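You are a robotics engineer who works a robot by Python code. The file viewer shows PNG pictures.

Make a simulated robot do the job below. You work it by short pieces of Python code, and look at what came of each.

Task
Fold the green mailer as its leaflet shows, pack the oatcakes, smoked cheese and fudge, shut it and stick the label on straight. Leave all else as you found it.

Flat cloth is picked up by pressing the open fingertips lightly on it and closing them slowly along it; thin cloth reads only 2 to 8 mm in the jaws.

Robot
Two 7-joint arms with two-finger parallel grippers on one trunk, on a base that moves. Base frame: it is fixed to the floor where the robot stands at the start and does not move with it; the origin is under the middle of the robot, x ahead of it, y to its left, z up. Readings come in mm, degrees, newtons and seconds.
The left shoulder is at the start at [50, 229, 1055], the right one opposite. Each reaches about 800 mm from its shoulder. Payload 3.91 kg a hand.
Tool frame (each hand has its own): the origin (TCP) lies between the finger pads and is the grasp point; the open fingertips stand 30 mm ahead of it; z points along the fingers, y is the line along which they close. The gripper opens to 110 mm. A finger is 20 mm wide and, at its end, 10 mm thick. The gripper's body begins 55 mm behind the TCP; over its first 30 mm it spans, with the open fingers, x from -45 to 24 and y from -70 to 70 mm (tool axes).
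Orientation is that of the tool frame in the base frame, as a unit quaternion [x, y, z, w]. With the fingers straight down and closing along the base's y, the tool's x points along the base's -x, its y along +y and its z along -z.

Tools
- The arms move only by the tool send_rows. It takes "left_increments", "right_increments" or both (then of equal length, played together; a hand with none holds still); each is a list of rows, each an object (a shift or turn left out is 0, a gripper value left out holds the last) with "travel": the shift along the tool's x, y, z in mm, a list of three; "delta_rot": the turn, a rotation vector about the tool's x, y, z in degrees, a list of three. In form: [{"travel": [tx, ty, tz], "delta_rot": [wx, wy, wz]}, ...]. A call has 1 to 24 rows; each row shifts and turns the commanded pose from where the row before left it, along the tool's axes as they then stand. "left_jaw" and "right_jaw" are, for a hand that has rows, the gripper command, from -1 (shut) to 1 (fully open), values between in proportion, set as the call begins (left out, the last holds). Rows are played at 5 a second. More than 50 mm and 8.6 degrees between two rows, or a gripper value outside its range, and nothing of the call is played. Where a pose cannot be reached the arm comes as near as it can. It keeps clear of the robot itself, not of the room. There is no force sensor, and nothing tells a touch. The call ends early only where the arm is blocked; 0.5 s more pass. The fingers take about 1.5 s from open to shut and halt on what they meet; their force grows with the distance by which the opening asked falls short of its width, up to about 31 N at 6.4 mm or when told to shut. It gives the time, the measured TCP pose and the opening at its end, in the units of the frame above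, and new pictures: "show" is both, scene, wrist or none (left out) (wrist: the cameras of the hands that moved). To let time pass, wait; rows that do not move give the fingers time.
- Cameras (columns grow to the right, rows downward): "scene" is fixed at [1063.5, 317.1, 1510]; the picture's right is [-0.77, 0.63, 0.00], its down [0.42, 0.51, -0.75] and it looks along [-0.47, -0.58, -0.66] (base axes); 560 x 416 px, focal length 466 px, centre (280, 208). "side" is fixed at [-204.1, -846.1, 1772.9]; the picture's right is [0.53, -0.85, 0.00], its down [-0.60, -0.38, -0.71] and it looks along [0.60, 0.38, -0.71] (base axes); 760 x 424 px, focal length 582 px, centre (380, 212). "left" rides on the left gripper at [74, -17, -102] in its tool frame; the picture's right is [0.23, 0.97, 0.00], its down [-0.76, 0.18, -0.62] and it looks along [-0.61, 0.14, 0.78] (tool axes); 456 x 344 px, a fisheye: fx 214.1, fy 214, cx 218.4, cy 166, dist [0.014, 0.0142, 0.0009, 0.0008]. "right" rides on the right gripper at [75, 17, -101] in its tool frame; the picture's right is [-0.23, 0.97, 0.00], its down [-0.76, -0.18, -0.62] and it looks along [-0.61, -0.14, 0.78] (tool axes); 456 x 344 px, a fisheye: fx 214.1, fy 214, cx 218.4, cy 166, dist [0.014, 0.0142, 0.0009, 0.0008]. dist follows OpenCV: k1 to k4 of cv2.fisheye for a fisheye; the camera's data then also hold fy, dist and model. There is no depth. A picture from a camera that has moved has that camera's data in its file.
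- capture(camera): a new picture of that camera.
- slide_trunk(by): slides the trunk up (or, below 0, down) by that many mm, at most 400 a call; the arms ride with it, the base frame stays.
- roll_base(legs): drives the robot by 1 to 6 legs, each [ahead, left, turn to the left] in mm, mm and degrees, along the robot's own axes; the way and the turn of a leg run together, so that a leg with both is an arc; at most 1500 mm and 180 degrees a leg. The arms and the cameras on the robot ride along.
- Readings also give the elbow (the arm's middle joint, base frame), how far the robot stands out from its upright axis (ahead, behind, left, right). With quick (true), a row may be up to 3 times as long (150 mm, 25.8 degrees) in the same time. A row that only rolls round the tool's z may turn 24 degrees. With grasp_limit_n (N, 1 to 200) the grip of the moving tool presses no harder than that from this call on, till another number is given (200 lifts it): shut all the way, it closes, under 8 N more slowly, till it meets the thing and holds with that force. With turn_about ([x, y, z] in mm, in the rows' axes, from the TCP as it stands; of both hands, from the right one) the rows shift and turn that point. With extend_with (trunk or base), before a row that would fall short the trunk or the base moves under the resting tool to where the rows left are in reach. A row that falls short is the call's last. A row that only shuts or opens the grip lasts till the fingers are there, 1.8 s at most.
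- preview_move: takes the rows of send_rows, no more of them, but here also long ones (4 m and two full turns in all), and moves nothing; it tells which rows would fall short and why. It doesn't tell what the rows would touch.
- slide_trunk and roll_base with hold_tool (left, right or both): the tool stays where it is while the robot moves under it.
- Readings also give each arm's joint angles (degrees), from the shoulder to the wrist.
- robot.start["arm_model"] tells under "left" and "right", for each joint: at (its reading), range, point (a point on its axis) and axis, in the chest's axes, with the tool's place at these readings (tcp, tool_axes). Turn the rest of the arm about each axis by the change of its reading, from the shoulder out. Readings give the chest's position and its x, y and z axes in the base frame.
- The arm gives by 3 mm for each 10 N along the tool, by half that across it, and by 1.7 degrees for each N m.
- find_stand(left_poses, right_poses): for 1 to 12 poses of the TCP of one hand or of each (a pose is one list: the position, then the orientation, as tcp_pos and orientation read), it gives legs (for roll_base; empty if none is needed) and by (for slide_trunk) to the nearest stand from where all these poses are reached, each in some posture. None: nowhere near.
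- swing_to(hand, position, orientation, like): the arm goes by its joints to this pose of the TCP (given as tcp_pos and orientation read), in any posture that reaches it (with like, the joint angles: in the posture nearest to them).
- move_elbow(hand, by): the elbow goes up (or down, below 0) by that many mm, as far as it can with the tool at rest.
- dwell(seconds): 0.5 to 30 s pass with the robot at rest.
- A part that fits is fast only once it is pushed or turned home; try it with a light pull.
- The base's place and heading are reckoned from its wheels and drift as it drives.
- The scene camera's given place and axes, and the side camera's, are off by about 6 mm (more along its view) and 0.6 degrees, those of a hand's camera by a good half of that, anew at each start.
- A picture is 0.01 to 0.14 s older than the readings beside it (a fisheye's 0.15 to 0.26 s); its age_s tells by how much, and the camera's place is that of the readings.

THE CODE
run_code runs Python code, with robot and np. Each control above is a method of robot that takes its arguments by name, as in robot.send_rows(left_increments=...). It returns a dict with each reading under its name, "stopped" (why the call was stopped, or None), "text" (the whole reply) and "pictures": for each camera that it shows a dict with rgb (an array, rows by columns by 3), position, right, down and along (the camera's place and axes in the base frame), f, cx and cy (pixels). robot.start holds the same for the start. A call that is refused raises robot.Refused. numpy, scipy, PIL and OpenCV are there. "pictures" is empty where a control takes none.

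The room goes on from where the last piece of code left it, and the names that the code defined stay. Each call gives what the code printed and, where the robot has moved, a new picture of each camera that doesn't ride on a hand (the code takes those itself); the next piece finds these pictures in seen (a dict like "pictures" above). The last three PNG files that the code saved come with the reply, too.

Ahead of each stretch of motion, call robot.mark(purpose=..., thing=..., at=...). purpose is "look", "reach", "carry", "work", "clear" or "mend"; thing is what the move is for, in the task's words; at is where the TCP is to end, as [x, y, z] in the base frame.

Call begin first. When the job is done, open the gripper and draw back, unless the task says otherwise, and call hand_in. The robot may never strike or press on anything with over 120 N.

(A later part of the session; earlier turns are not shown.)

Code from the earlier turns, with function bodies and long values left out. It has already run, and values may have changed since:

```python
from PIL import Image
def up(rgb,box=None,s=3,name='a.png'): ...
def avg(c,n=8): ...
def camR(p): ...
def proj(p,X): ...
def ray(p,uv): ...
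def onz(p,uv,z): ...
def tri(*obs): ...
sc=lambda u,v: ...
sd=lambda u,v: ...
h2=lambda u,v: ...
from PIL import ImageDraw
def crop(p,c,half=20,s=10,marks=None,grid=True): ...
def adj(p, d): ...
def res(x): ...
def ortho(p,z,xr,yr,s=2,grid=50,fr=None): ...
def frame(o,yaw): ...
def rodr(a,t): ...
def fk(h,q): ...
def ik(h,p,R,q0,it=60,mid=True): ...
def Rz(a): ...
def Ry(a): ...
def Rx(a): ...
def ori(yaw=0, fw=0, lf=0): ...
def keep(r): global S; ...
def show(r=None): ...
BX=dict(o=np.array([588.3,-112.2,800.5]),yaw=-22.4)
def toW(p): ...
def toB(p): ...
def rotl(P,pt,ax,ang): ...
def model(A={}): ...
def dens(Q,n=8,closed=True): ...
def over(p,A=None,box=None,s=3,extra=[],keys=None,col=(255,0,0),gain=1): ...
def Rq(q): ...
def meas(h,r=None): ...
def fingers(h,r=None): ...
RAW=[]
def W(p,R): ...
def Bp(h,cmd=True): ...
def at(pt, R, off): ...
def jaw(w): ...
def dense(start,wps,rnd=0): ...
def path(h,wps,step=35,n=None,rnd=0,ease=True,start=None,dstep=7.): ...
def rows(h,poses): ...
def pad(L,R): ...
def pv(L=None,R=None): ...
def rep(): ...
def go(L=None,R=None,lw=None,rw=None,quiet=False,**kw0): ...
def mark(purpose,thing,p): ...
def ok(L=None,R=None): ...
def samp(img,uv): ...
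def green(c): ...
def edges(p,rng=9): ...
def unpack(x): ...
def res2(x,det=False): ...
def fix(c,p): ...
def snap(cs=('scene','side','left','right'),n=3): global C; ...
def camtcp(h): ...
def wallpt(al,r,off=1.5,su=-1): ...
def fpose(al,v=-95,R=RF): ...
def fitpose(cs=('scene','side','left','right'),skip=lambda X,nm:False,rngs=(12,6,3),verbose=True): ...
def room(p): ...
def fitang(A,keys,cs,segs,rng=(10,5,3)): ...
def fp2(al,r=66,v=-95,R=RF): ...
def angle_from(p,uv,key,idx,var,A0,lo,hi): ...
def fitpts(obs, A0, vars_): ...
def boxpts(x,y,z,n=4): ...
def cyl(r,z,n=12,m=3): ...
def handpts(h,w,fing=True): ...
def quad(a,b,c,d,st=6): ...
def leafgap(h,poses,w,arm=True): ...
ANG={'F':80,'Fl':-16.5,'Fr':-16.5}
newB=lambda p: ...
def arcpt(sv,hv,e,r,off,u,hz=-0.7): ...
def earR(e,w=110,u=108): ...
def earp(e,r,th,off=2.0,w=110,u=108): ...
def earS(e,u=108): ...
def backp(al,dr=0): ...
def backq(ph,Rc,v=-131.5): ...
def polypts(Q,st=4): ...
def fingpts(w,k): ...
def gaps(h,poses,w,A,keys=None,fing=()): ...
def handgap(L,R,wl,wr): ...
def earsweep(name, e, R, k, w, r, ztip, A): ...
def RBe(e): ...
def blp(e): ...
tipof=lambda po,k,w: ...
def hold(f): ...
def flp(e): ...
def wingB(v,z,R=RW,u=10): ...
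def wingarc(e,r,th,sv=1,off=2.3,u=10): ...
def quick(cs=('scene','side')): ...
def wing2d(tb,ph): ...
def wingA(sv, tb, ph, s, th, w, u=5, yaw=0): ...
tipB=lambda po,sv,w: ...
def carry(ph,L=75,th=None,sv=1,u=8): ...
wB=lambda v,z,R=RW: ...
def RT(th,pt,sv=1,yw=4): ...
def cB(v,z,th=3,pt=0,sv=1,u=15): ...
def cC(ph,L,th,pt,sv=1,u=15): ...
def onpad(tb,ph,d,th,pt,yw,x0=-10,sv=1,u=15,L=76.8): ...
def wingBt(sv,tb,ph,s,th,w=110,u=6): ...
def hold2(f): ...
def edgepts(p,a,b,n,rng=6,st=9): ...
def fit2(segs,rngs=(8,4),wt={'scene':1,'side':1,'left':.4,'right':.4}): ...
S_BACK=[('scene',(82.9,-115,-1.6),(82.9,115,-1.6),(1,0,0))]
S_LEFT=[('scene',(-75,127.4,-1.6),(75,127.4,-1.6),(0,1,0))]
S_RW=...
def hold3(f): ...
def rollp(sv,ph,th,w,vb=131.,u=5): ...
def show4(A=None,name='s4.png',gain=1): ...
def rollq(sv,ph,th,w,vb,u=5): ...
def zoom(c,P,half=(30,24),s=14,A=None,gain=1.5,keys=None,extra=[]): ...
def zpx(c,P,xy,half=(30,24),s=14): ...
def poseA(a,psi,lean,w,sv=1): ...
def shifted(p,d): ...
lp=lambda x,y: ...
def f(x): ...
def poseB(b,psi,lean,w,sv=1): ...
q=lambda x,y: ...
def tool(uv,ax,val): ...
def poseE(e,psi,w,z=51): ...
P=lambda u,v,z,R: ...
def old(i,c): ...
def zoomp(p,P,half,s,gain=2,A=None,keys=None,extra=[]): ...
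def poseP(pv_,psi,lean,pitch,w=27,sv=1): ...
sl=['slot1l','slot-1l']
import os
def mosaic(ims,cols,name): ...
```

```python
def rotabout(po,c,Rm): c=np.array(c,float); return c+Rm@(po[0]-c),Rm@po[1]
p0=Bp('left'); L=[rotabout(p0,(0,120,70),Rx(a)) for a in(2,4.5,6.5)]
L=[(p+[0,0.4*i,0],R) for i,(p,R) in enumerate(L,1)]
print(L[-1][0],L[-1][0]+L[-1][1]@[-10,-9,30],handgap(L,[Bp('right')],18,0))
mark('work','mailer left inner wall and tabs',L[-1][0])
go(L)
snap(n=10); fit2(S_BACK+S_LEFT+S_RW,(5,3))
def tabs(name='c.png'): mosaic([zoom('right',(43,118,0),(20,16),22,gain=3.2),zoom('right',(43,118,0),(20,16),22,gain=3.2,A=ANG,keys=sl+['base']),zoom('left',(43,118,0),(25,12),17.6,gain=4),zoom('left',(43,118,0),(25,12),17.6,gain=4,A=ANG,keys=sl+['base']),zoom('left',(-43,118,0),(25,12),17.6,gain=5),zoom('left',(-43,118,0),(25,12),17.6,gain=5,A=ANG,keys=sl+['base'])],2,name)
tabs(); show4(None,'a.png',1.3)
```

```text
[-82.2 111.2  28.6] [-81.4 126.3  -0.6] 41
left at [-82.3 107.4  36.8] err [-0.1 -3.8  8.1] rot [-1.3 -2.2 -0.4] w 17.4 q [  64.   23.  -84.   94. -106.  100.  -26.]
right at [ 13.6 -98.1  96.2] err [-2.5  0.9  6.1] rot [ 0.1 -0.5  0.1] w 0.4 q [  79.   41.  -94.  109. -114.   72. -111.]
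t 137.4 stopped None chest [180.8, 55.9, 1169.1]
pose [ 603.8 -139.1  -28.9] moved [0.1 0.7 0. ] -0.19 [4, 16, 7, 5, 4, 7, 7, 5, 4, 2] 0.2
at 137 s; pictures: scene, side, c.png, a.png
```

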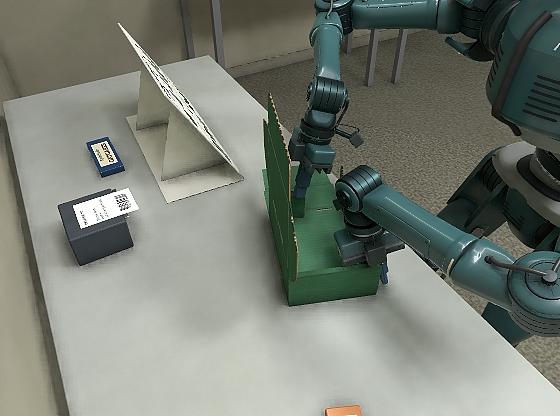

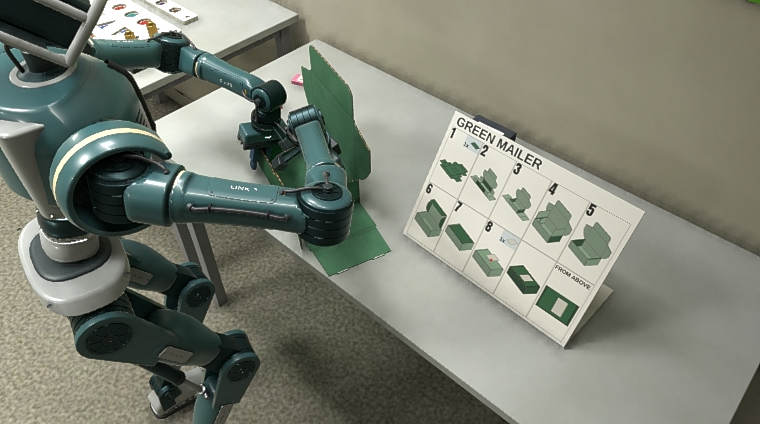

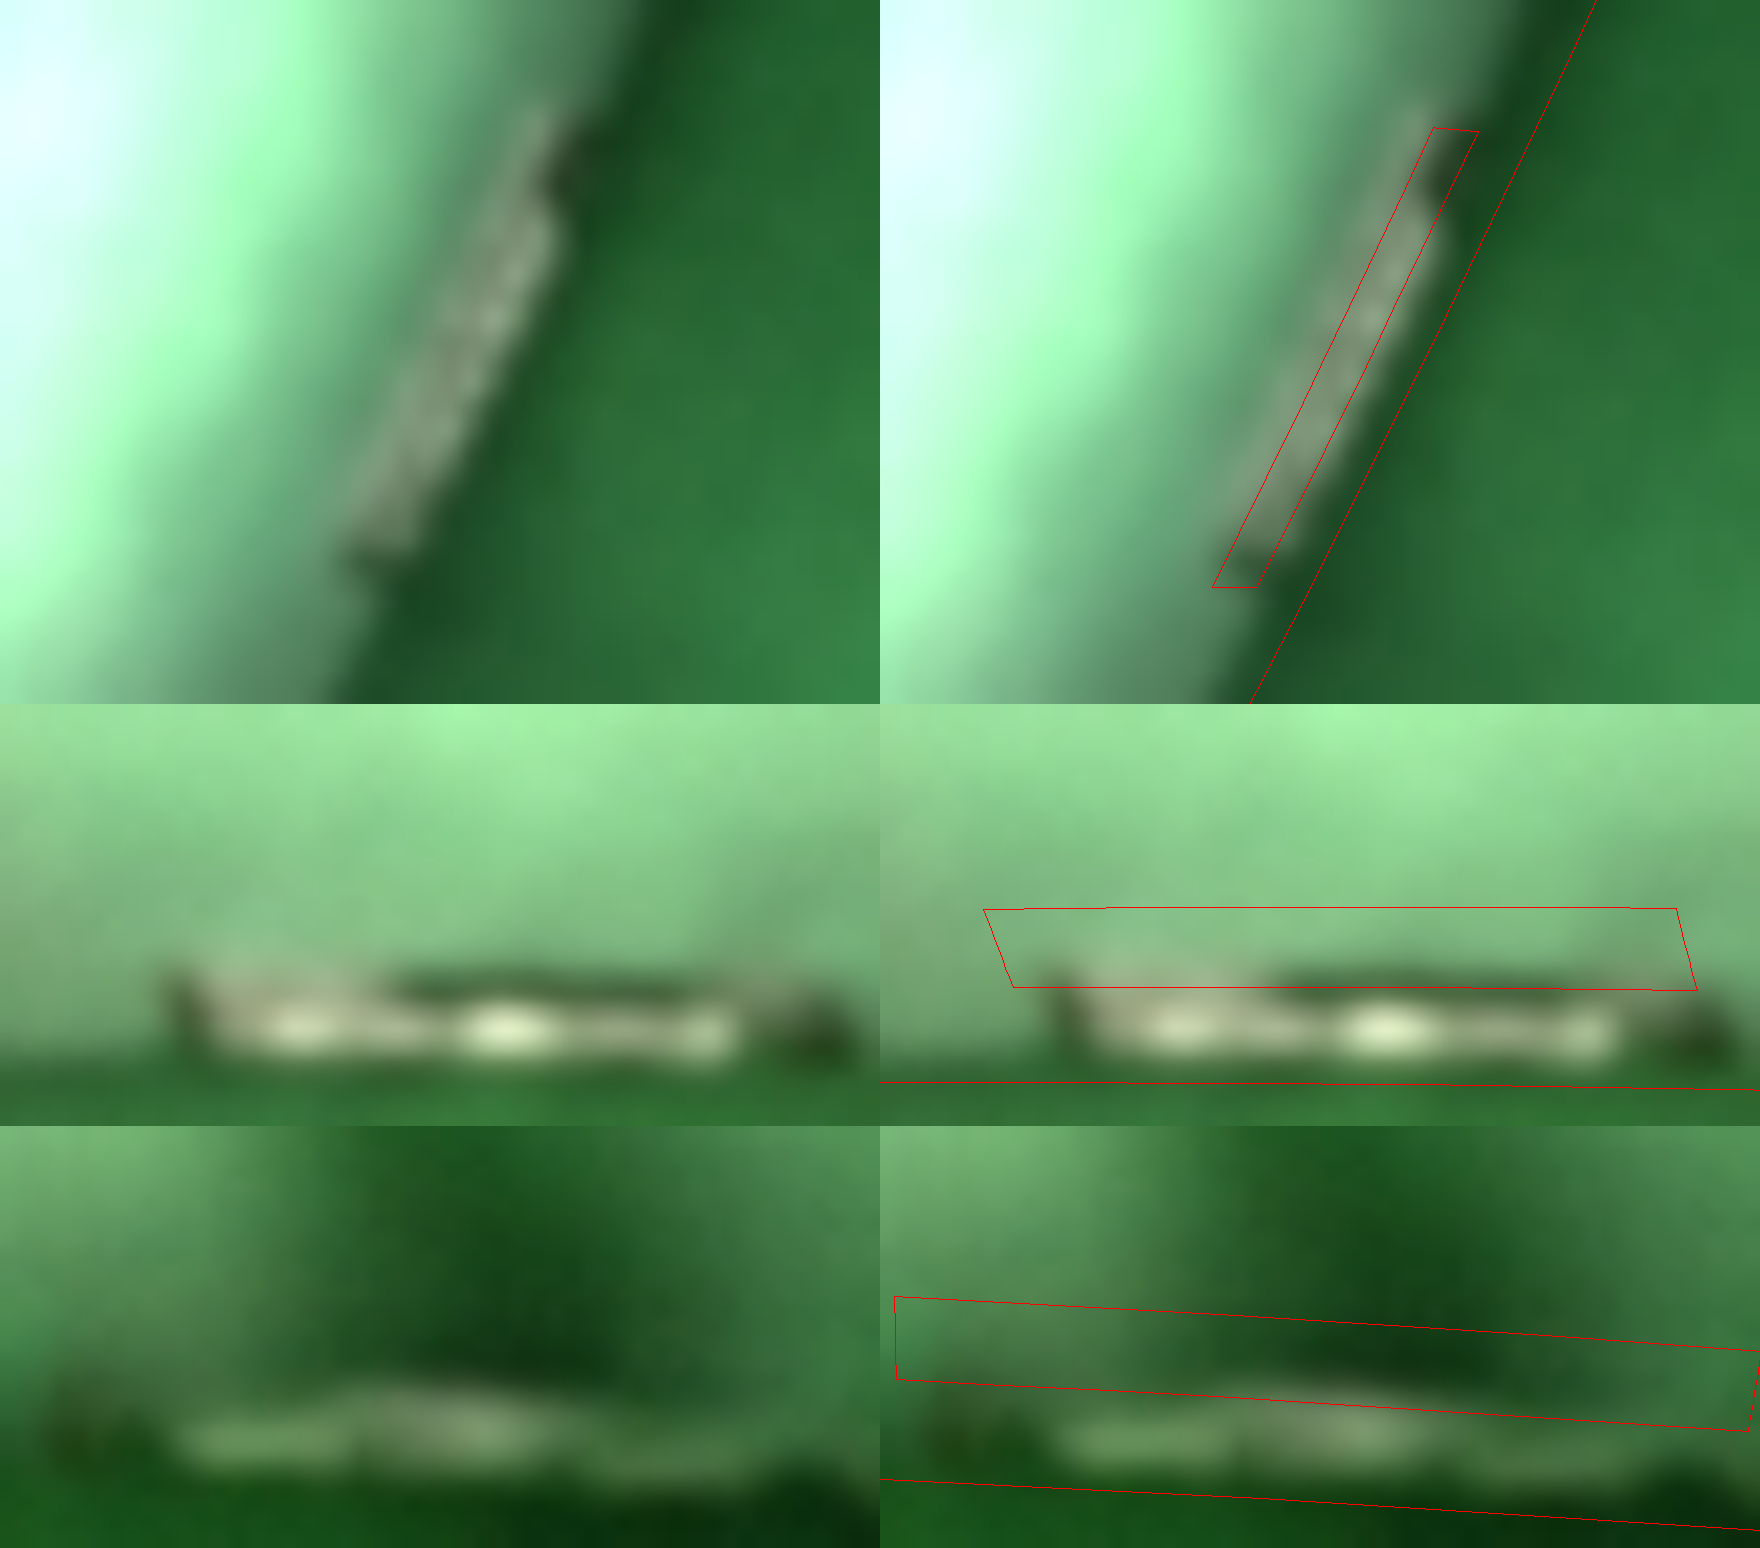

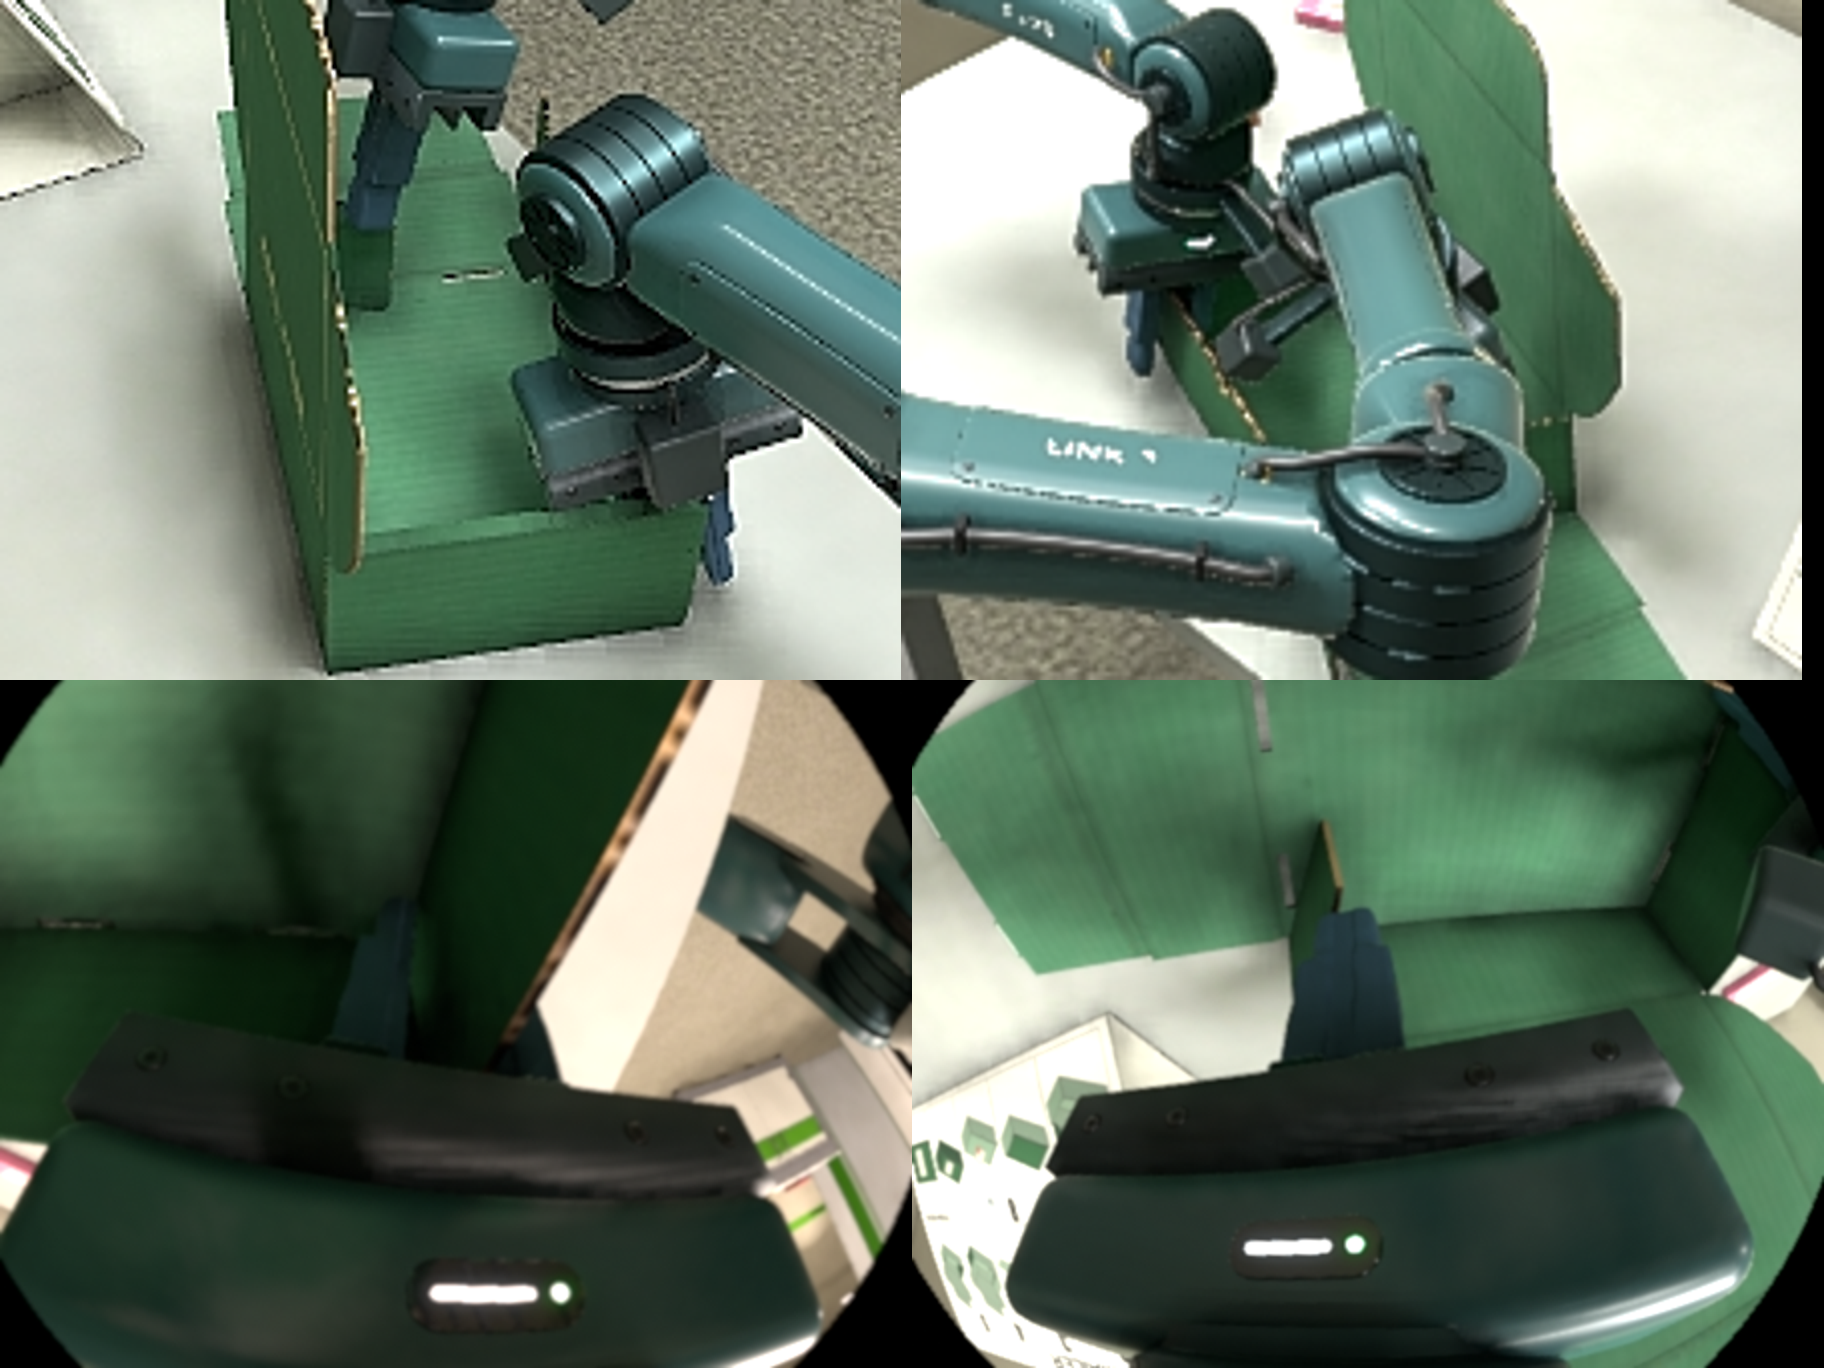

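```python
print([(i-len(RAW),round(r[1]['time'],1)) for i,r in enumerate(RAW)][-10:])
def prof(p,pose,us,line,vs):
    o=np.r_[pose[:2],BX['o'][2]]; out=0
    for u in us:
        X=np.array([line(u,t) for t in vs])@Rz(pose[2]).T+o; out=out+samp(p['rgb'],proj(p,X))
    return out/len(us)
cases=[(127.9,(594.8,-142.1,-25.8)),(132.4,(594.8,-142.3,-26.0)),(134.7,(600.8,-143.6,-28.3)),(136.5,(603.3,-139.7,-28.7)),(137.4,(603.8,-139.1,-28.9))]
idx=lambda t:max(i for i,r in enumerate(RAW) if abs(r[1]['time']-t)<0.15)
def plot(curves,xs,size=(900,420)):
    im=Image.new('RGB',size,'white');d=ImageDraw.Draw(im); lo=min(c.min() for c in curves);hi=max(c.max() for c in curves)
    fx=lambda x:(x-xs[0])/(xs[-1]-xs[0])*size[0]
    for x in range(int(np.ceil(min(xs[0],xs[-1]))),int(max(xs[0],xs[-1]))+1):
        d.line([(fx(x),0),(fx(x),size[1])],fill=(225,225,225)); 
        if x%2==0: d.text((fx(x)-5,0),str(x),fill=0)
    for c,col in zip(curves,['red','orange','green','blue','black','purple']): d.line([(fx(x),size[1]-10-(y-lo)/(hi-lo)*(size[1]-30)) for x,y in zip(xs,c)],fill=col,width=2)
    return im
ims=[]
vs=np.arange(108,136,0.25); ims.append(plot([prof(old(idx(t),'scene'),po,np.arange(25,58,1.),lambda u,t_:(u,t_,79),vs)[:,1] for t,po in cases],vs))
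zs=np.arange(66,94,0.25); ims.append(plot([np.minimum(prof(old(idx(t),'right'),po,np.arange(58,72,1.),lambda u,t_:(u,118,t_),zs)[:,1],230) for t,po in cases],zs))
zs=np.arange(-10,12,0.25); ims.append(plot([prof(old(idx(t),'right'),po,np.arange(36,54,1.),lambda u,t_:(u,119,t_),zs)[:,0] for t,po in cases],zs))
ims.append(plot([prof(old(idx(t),'right'),po,np.arange(-15,15,1.),lambda u,t_:(u,119,t_),zs)[:,1] for t,po in cases],zs))
mosaic(ims,2,'a.png')
```

```text
[(-10, 126.7), (-9, 127.9), (-8, 127.9), (-7, 129.1), (-6, 130.7), (-5, 132.4), (-4, 134.7), (-3, 136.5), (-2, 136.5), (-1, 137.4)]
at 137 s; pictures: a.png
```

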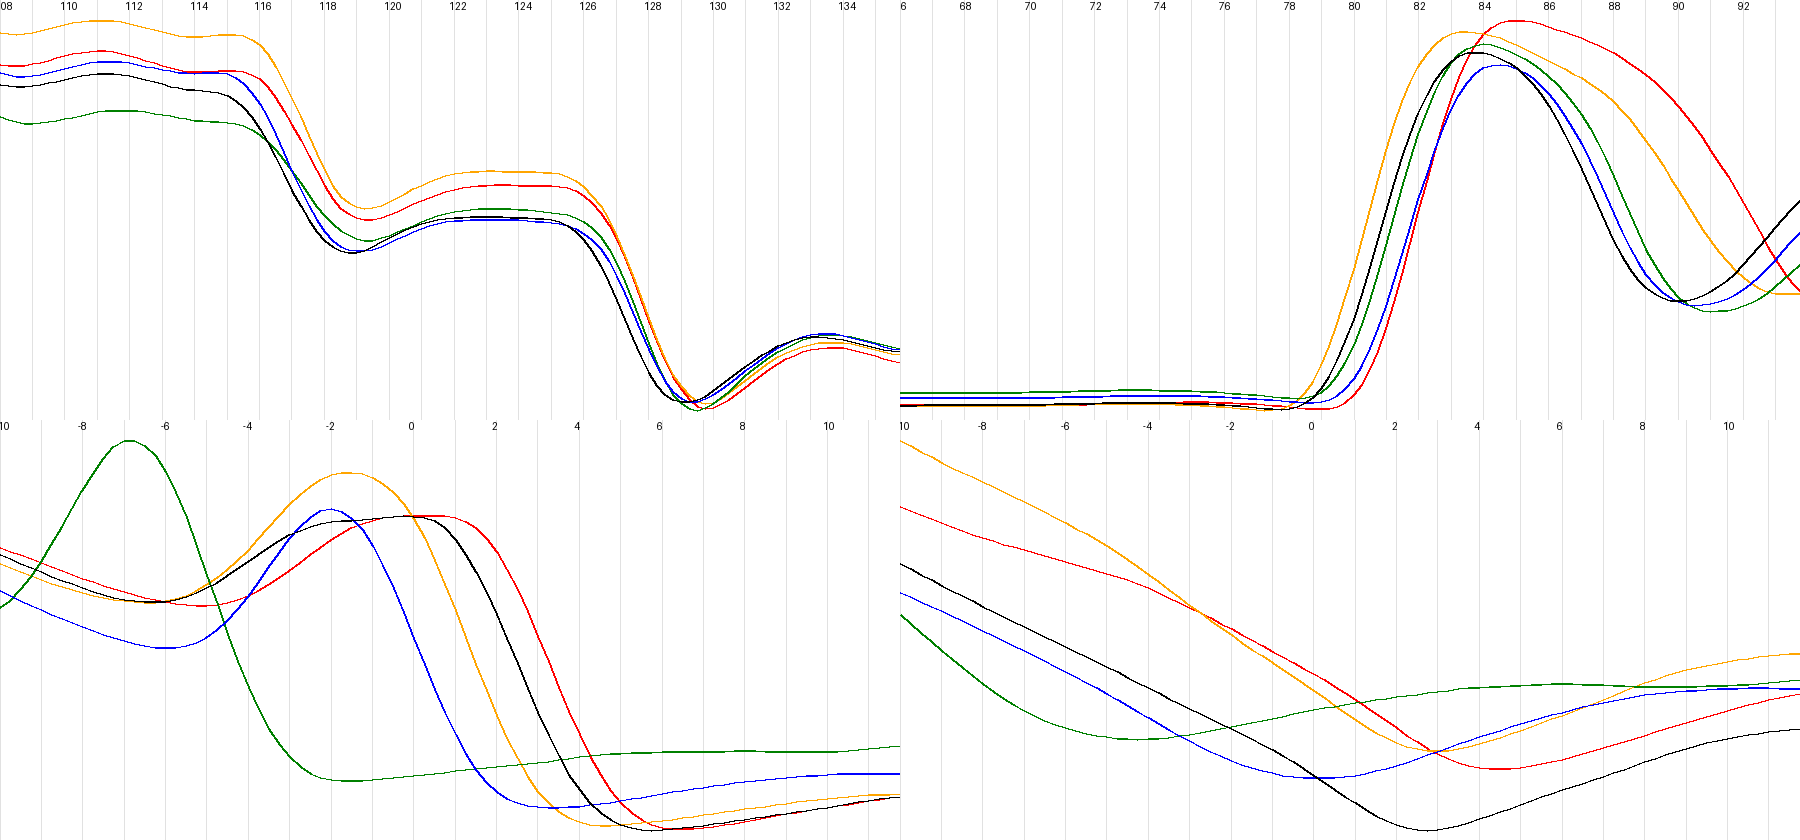

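```python
A3={**ANG,'B':90,'F':90,'Sl':90,'Il':180,'Pl':90}
mosaic([zoom('right',(78,121,75),(22,18),20,gain=3.0),zoom('right',(78,121,75),(22,18),20,gain=3.0,A=A3,keys=['B','Sl','Il','lid','Dl']),zoom('scene',(78,123,45),(22,22),20,gain=2.5),zoom('scene',(78,123,45),(22,22),20,gain=2.5,A=A3,keys=['B','Sl','Il','lid'])],2,'a.png')
mosaic([over(C['left'],None,(0,90,230,260),4,gain=3.5),over(C['left'],A3,(0,90,230,260),4,gain=3.5,keys=['B','Sl','Il','F']),over(C['right'],None,(356,20,456,170),6,gain=3.5),over(C['right'],A3,(356,20,456,170),6,gain=3.5,keys=['B','Sl','Il'])],2,'b.png')
p,R=Bp('left',False); print('palm',[p+R@[x,-62,-55] for x in(-26,-10,10)],'tipA',[p+R@[x,y,30] for x in(-10,10) for y in(-8.7,-18.7)])
```

```text
palm [array([-10.4, 127.3,  80.1]), array([-10.2, 111.4,  77.8]), array([-10. ,  91.6,  75. ])] tipA [array([-81. , 120.8,   7.3]), array([-71.2, 121.2,   5.2]), array([-80.8, 101. ,   4.5]), array([-71. , 101.4,   2.3])]
at 137 s; pictures: a.png, b.png
```

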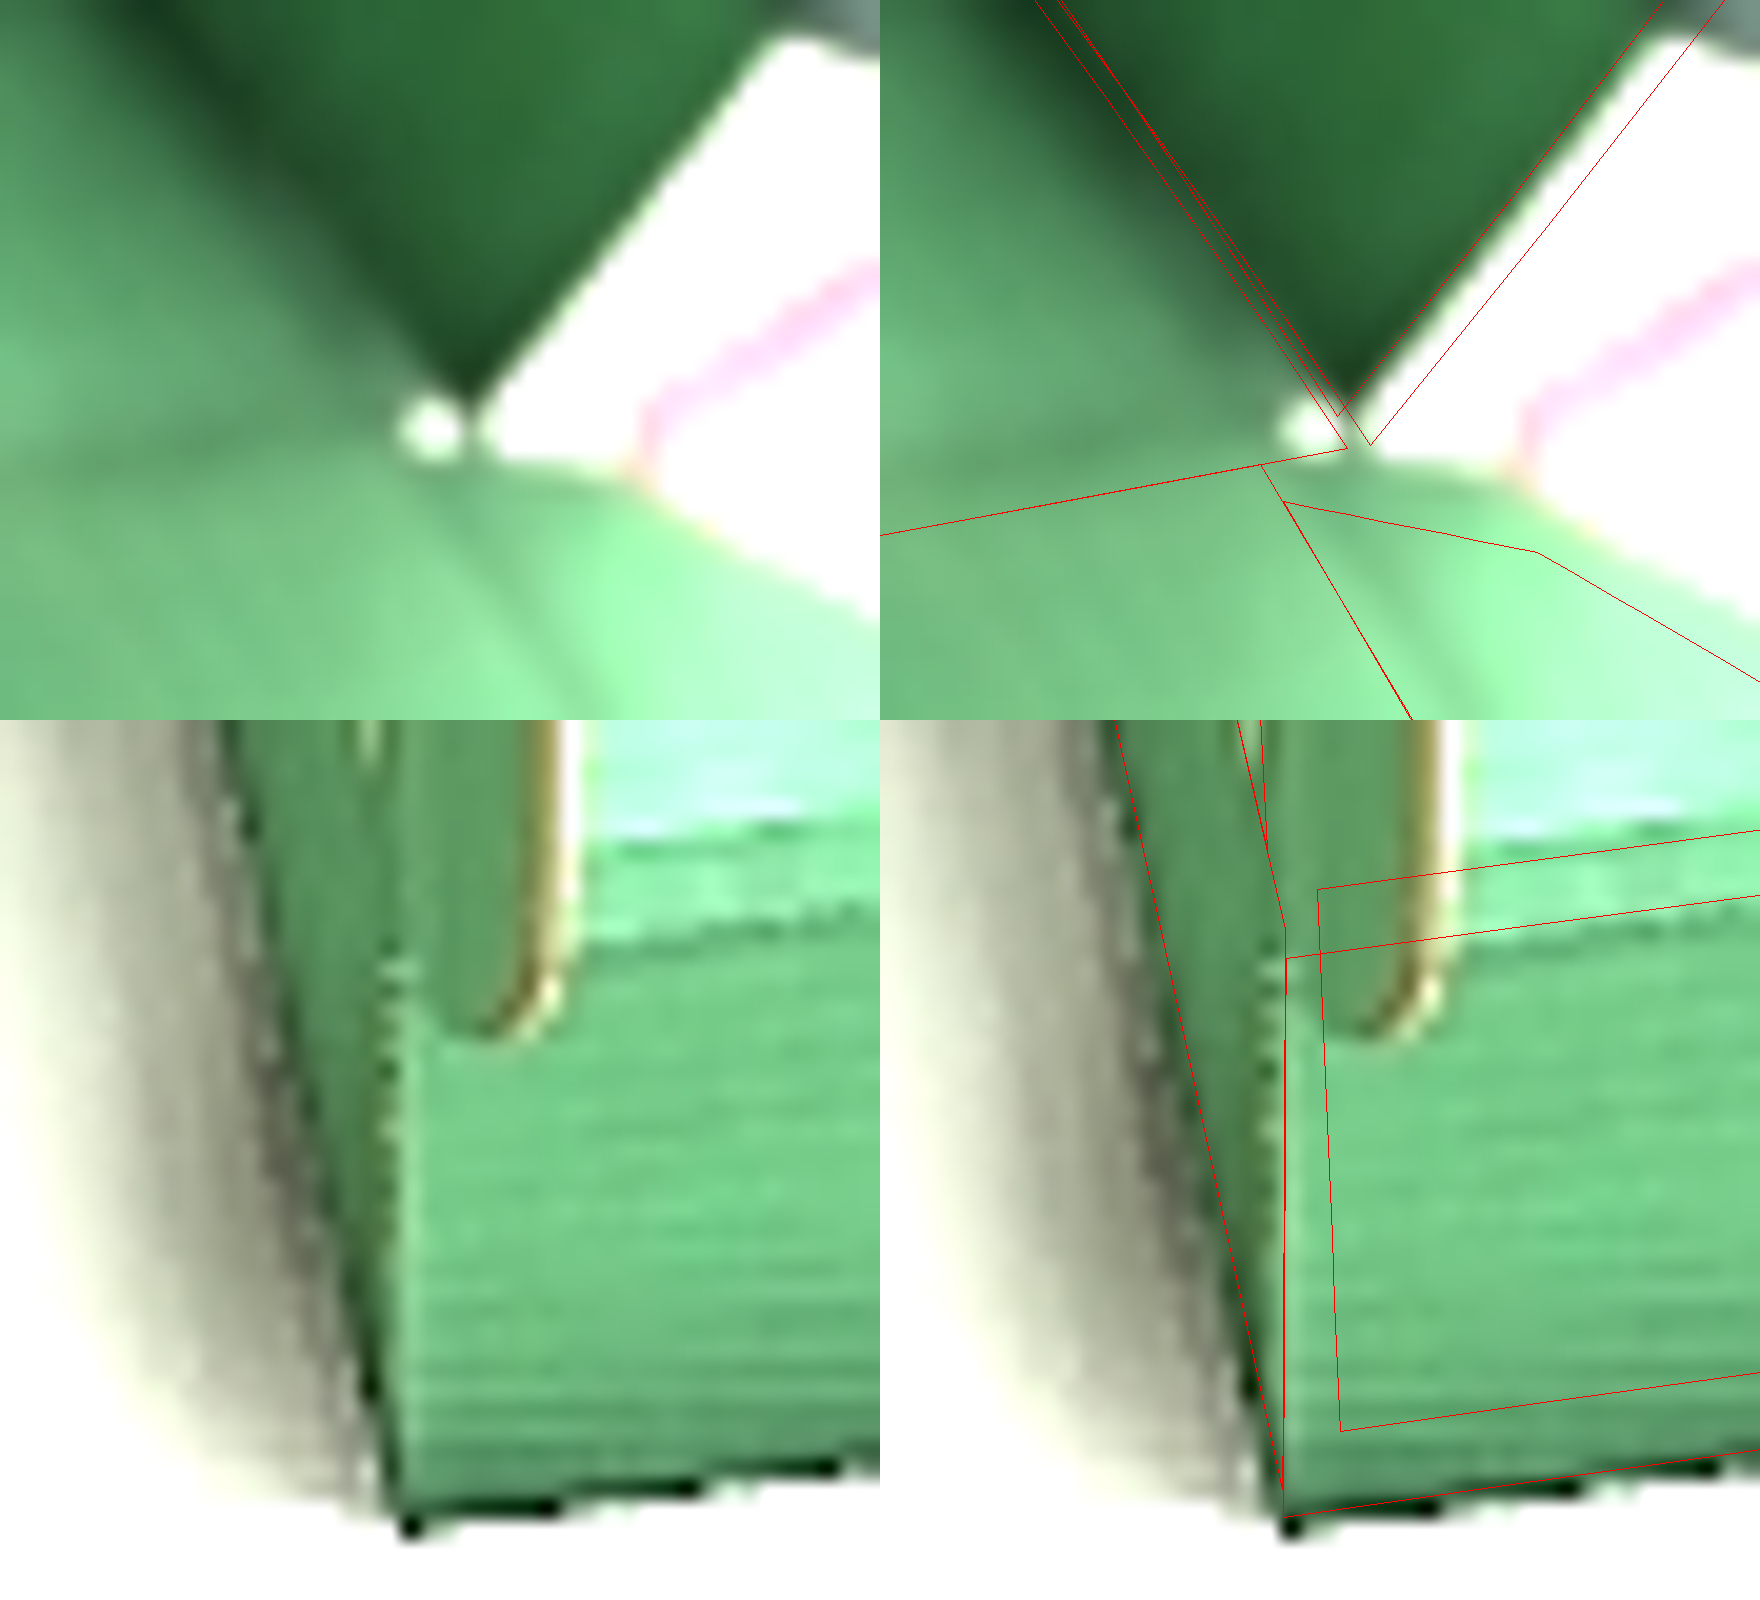

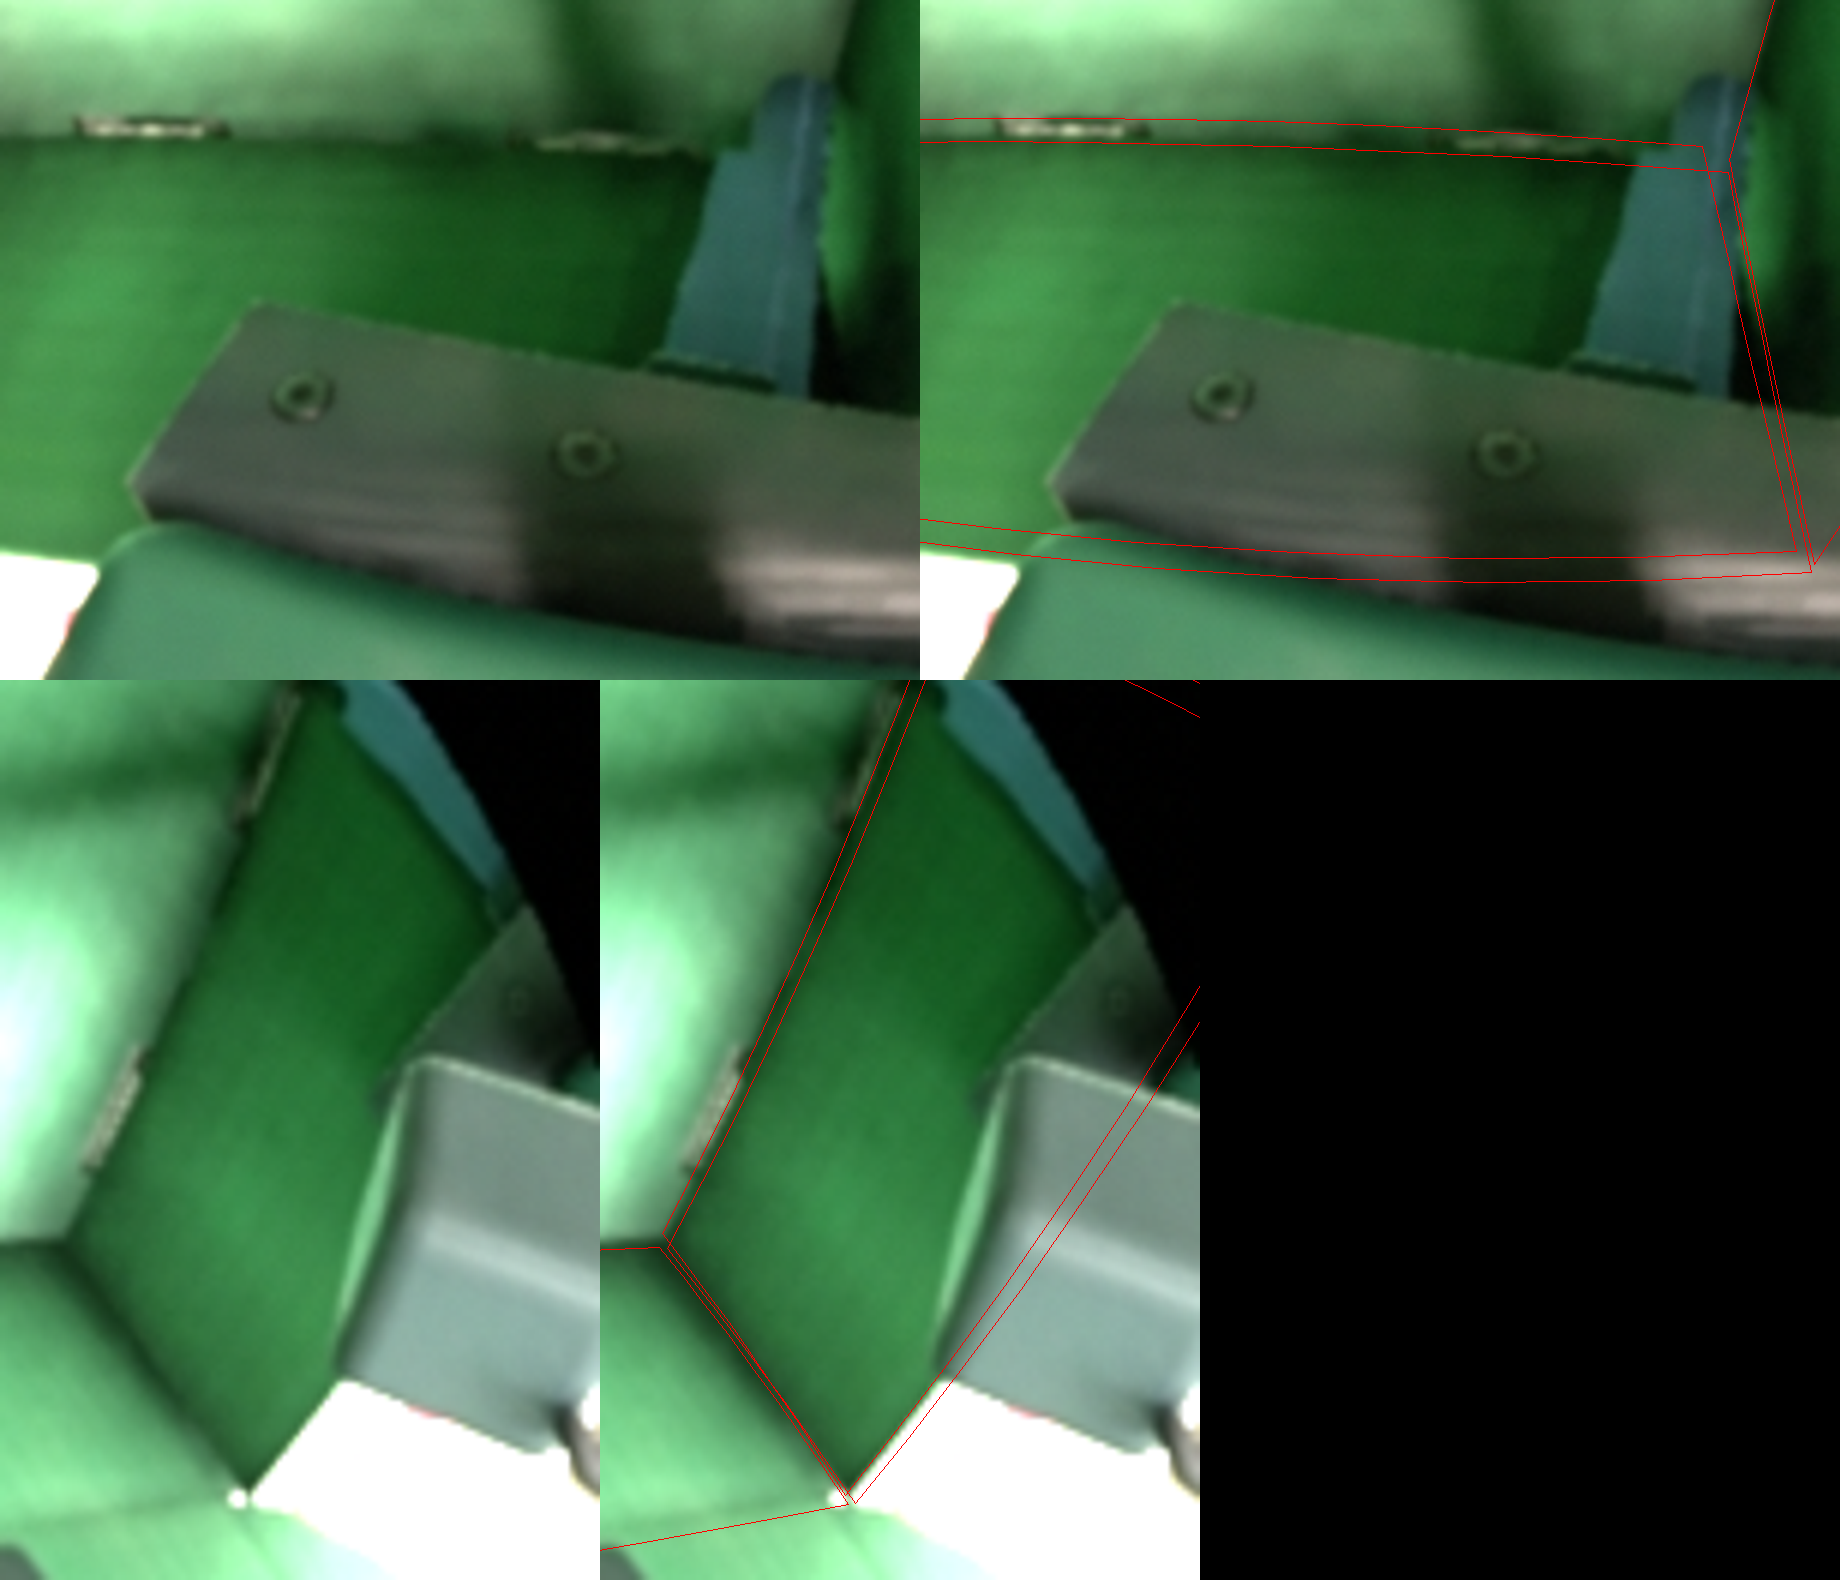

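```python
def poseT(tip,lean,pitch,w,psi=90,sv=1): return at((tip[0],sv*tip[1],tip[2]),Rx(sv*pitch)@Rz(sv*psi)@ori(0,0,sv*lean),(-10,-sv*w/2,30))
T=poseT((-80.3,120.5,10),18,6,27.5); pz=(T[0]+T[1]@[-17,-62,-55]); T=(T[0]+[0,0,76.5-pz[2]],T[1]); print('target',T[0],T[0]+T[1]@[-17,-62,-55],T[0]+T[1]@[10,-23.7,30])
Cm=(T[0]-[1.2,-2.5,16.3],Rx(5.4)@Rz(90)@ori(0,0,24.5))
L=path('left',[Cm],n=5); Rr=path('right',[hold3(0.45)],n=5)
print(Bp('left')[0],Cm[0],Bp('right')[0],Rr[-1][0],ok(L),handgap([T],[Rr[-1]],27,0))
mark('work','mailer left inner wall and tabs',T[0])
go(L,Rr,lw=27.5)
snap(n=10); fit2(S_BACK+S_LEFT+S_RW,(5,3)); tabs(); show4(None,'a.png',1.3)
p,R=Bp('left',False); print('palm',[p+R@[x,-62,-55] for x in(-26,-10,10)],'tipA',[p+R@[x,y,30] for x in(-10,10) for y in(-13.7,-23.7)])
```

```text
target [-84.1 107.1  41.8] [ -8.1 120.6  76.5] [-70.8 100.9   5.1]
5 rows: every row is in reach
[-82.7 110.2  28.6] [-85.3 109.6  25.5] [ 16.3 -99.6  90.1] [ 17.4 -99.1  95.8] True 41
left at [-80.6 106.3  36.3] err [ 4.7 -3.3 10.8] rot [ 0.3 -2.7 -0.3] w 29.4 q [ 66.  21. -86.  86. -96. 101. -31.]
right at [ 17.2 -99.6  96.6] err [-0.2 -0.5  0.7] rot [ 0.1  0.1 -0.1] w 0.4 q [  80.   41.  -94.  109. -113.   72. -111.]
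t 138.7 stopped None chest [181.9, 55.9, 1167.9]
pose [ 559.7 -108.6  -26.7] moved [-53.3   5.4   0. ] 2.24 [0, 15, 0, 0, 4, 0, 0, 0, 4, 0] 0.17
palm [array([ 55.6, 121.8,  66.8]), array([ 54.9, 105.9,  65.2]), array([54.1, 86. , 63.3])] tipA [array([-21.2, 115. ,   4.5]), array([-11.9, 115. ,   0.8]), array([-21.9,  95.1,   2.5]), array([-12.7,  95.1,  -1.2])]
at 139 s; pictures: scene, side, c.png, a.png
```

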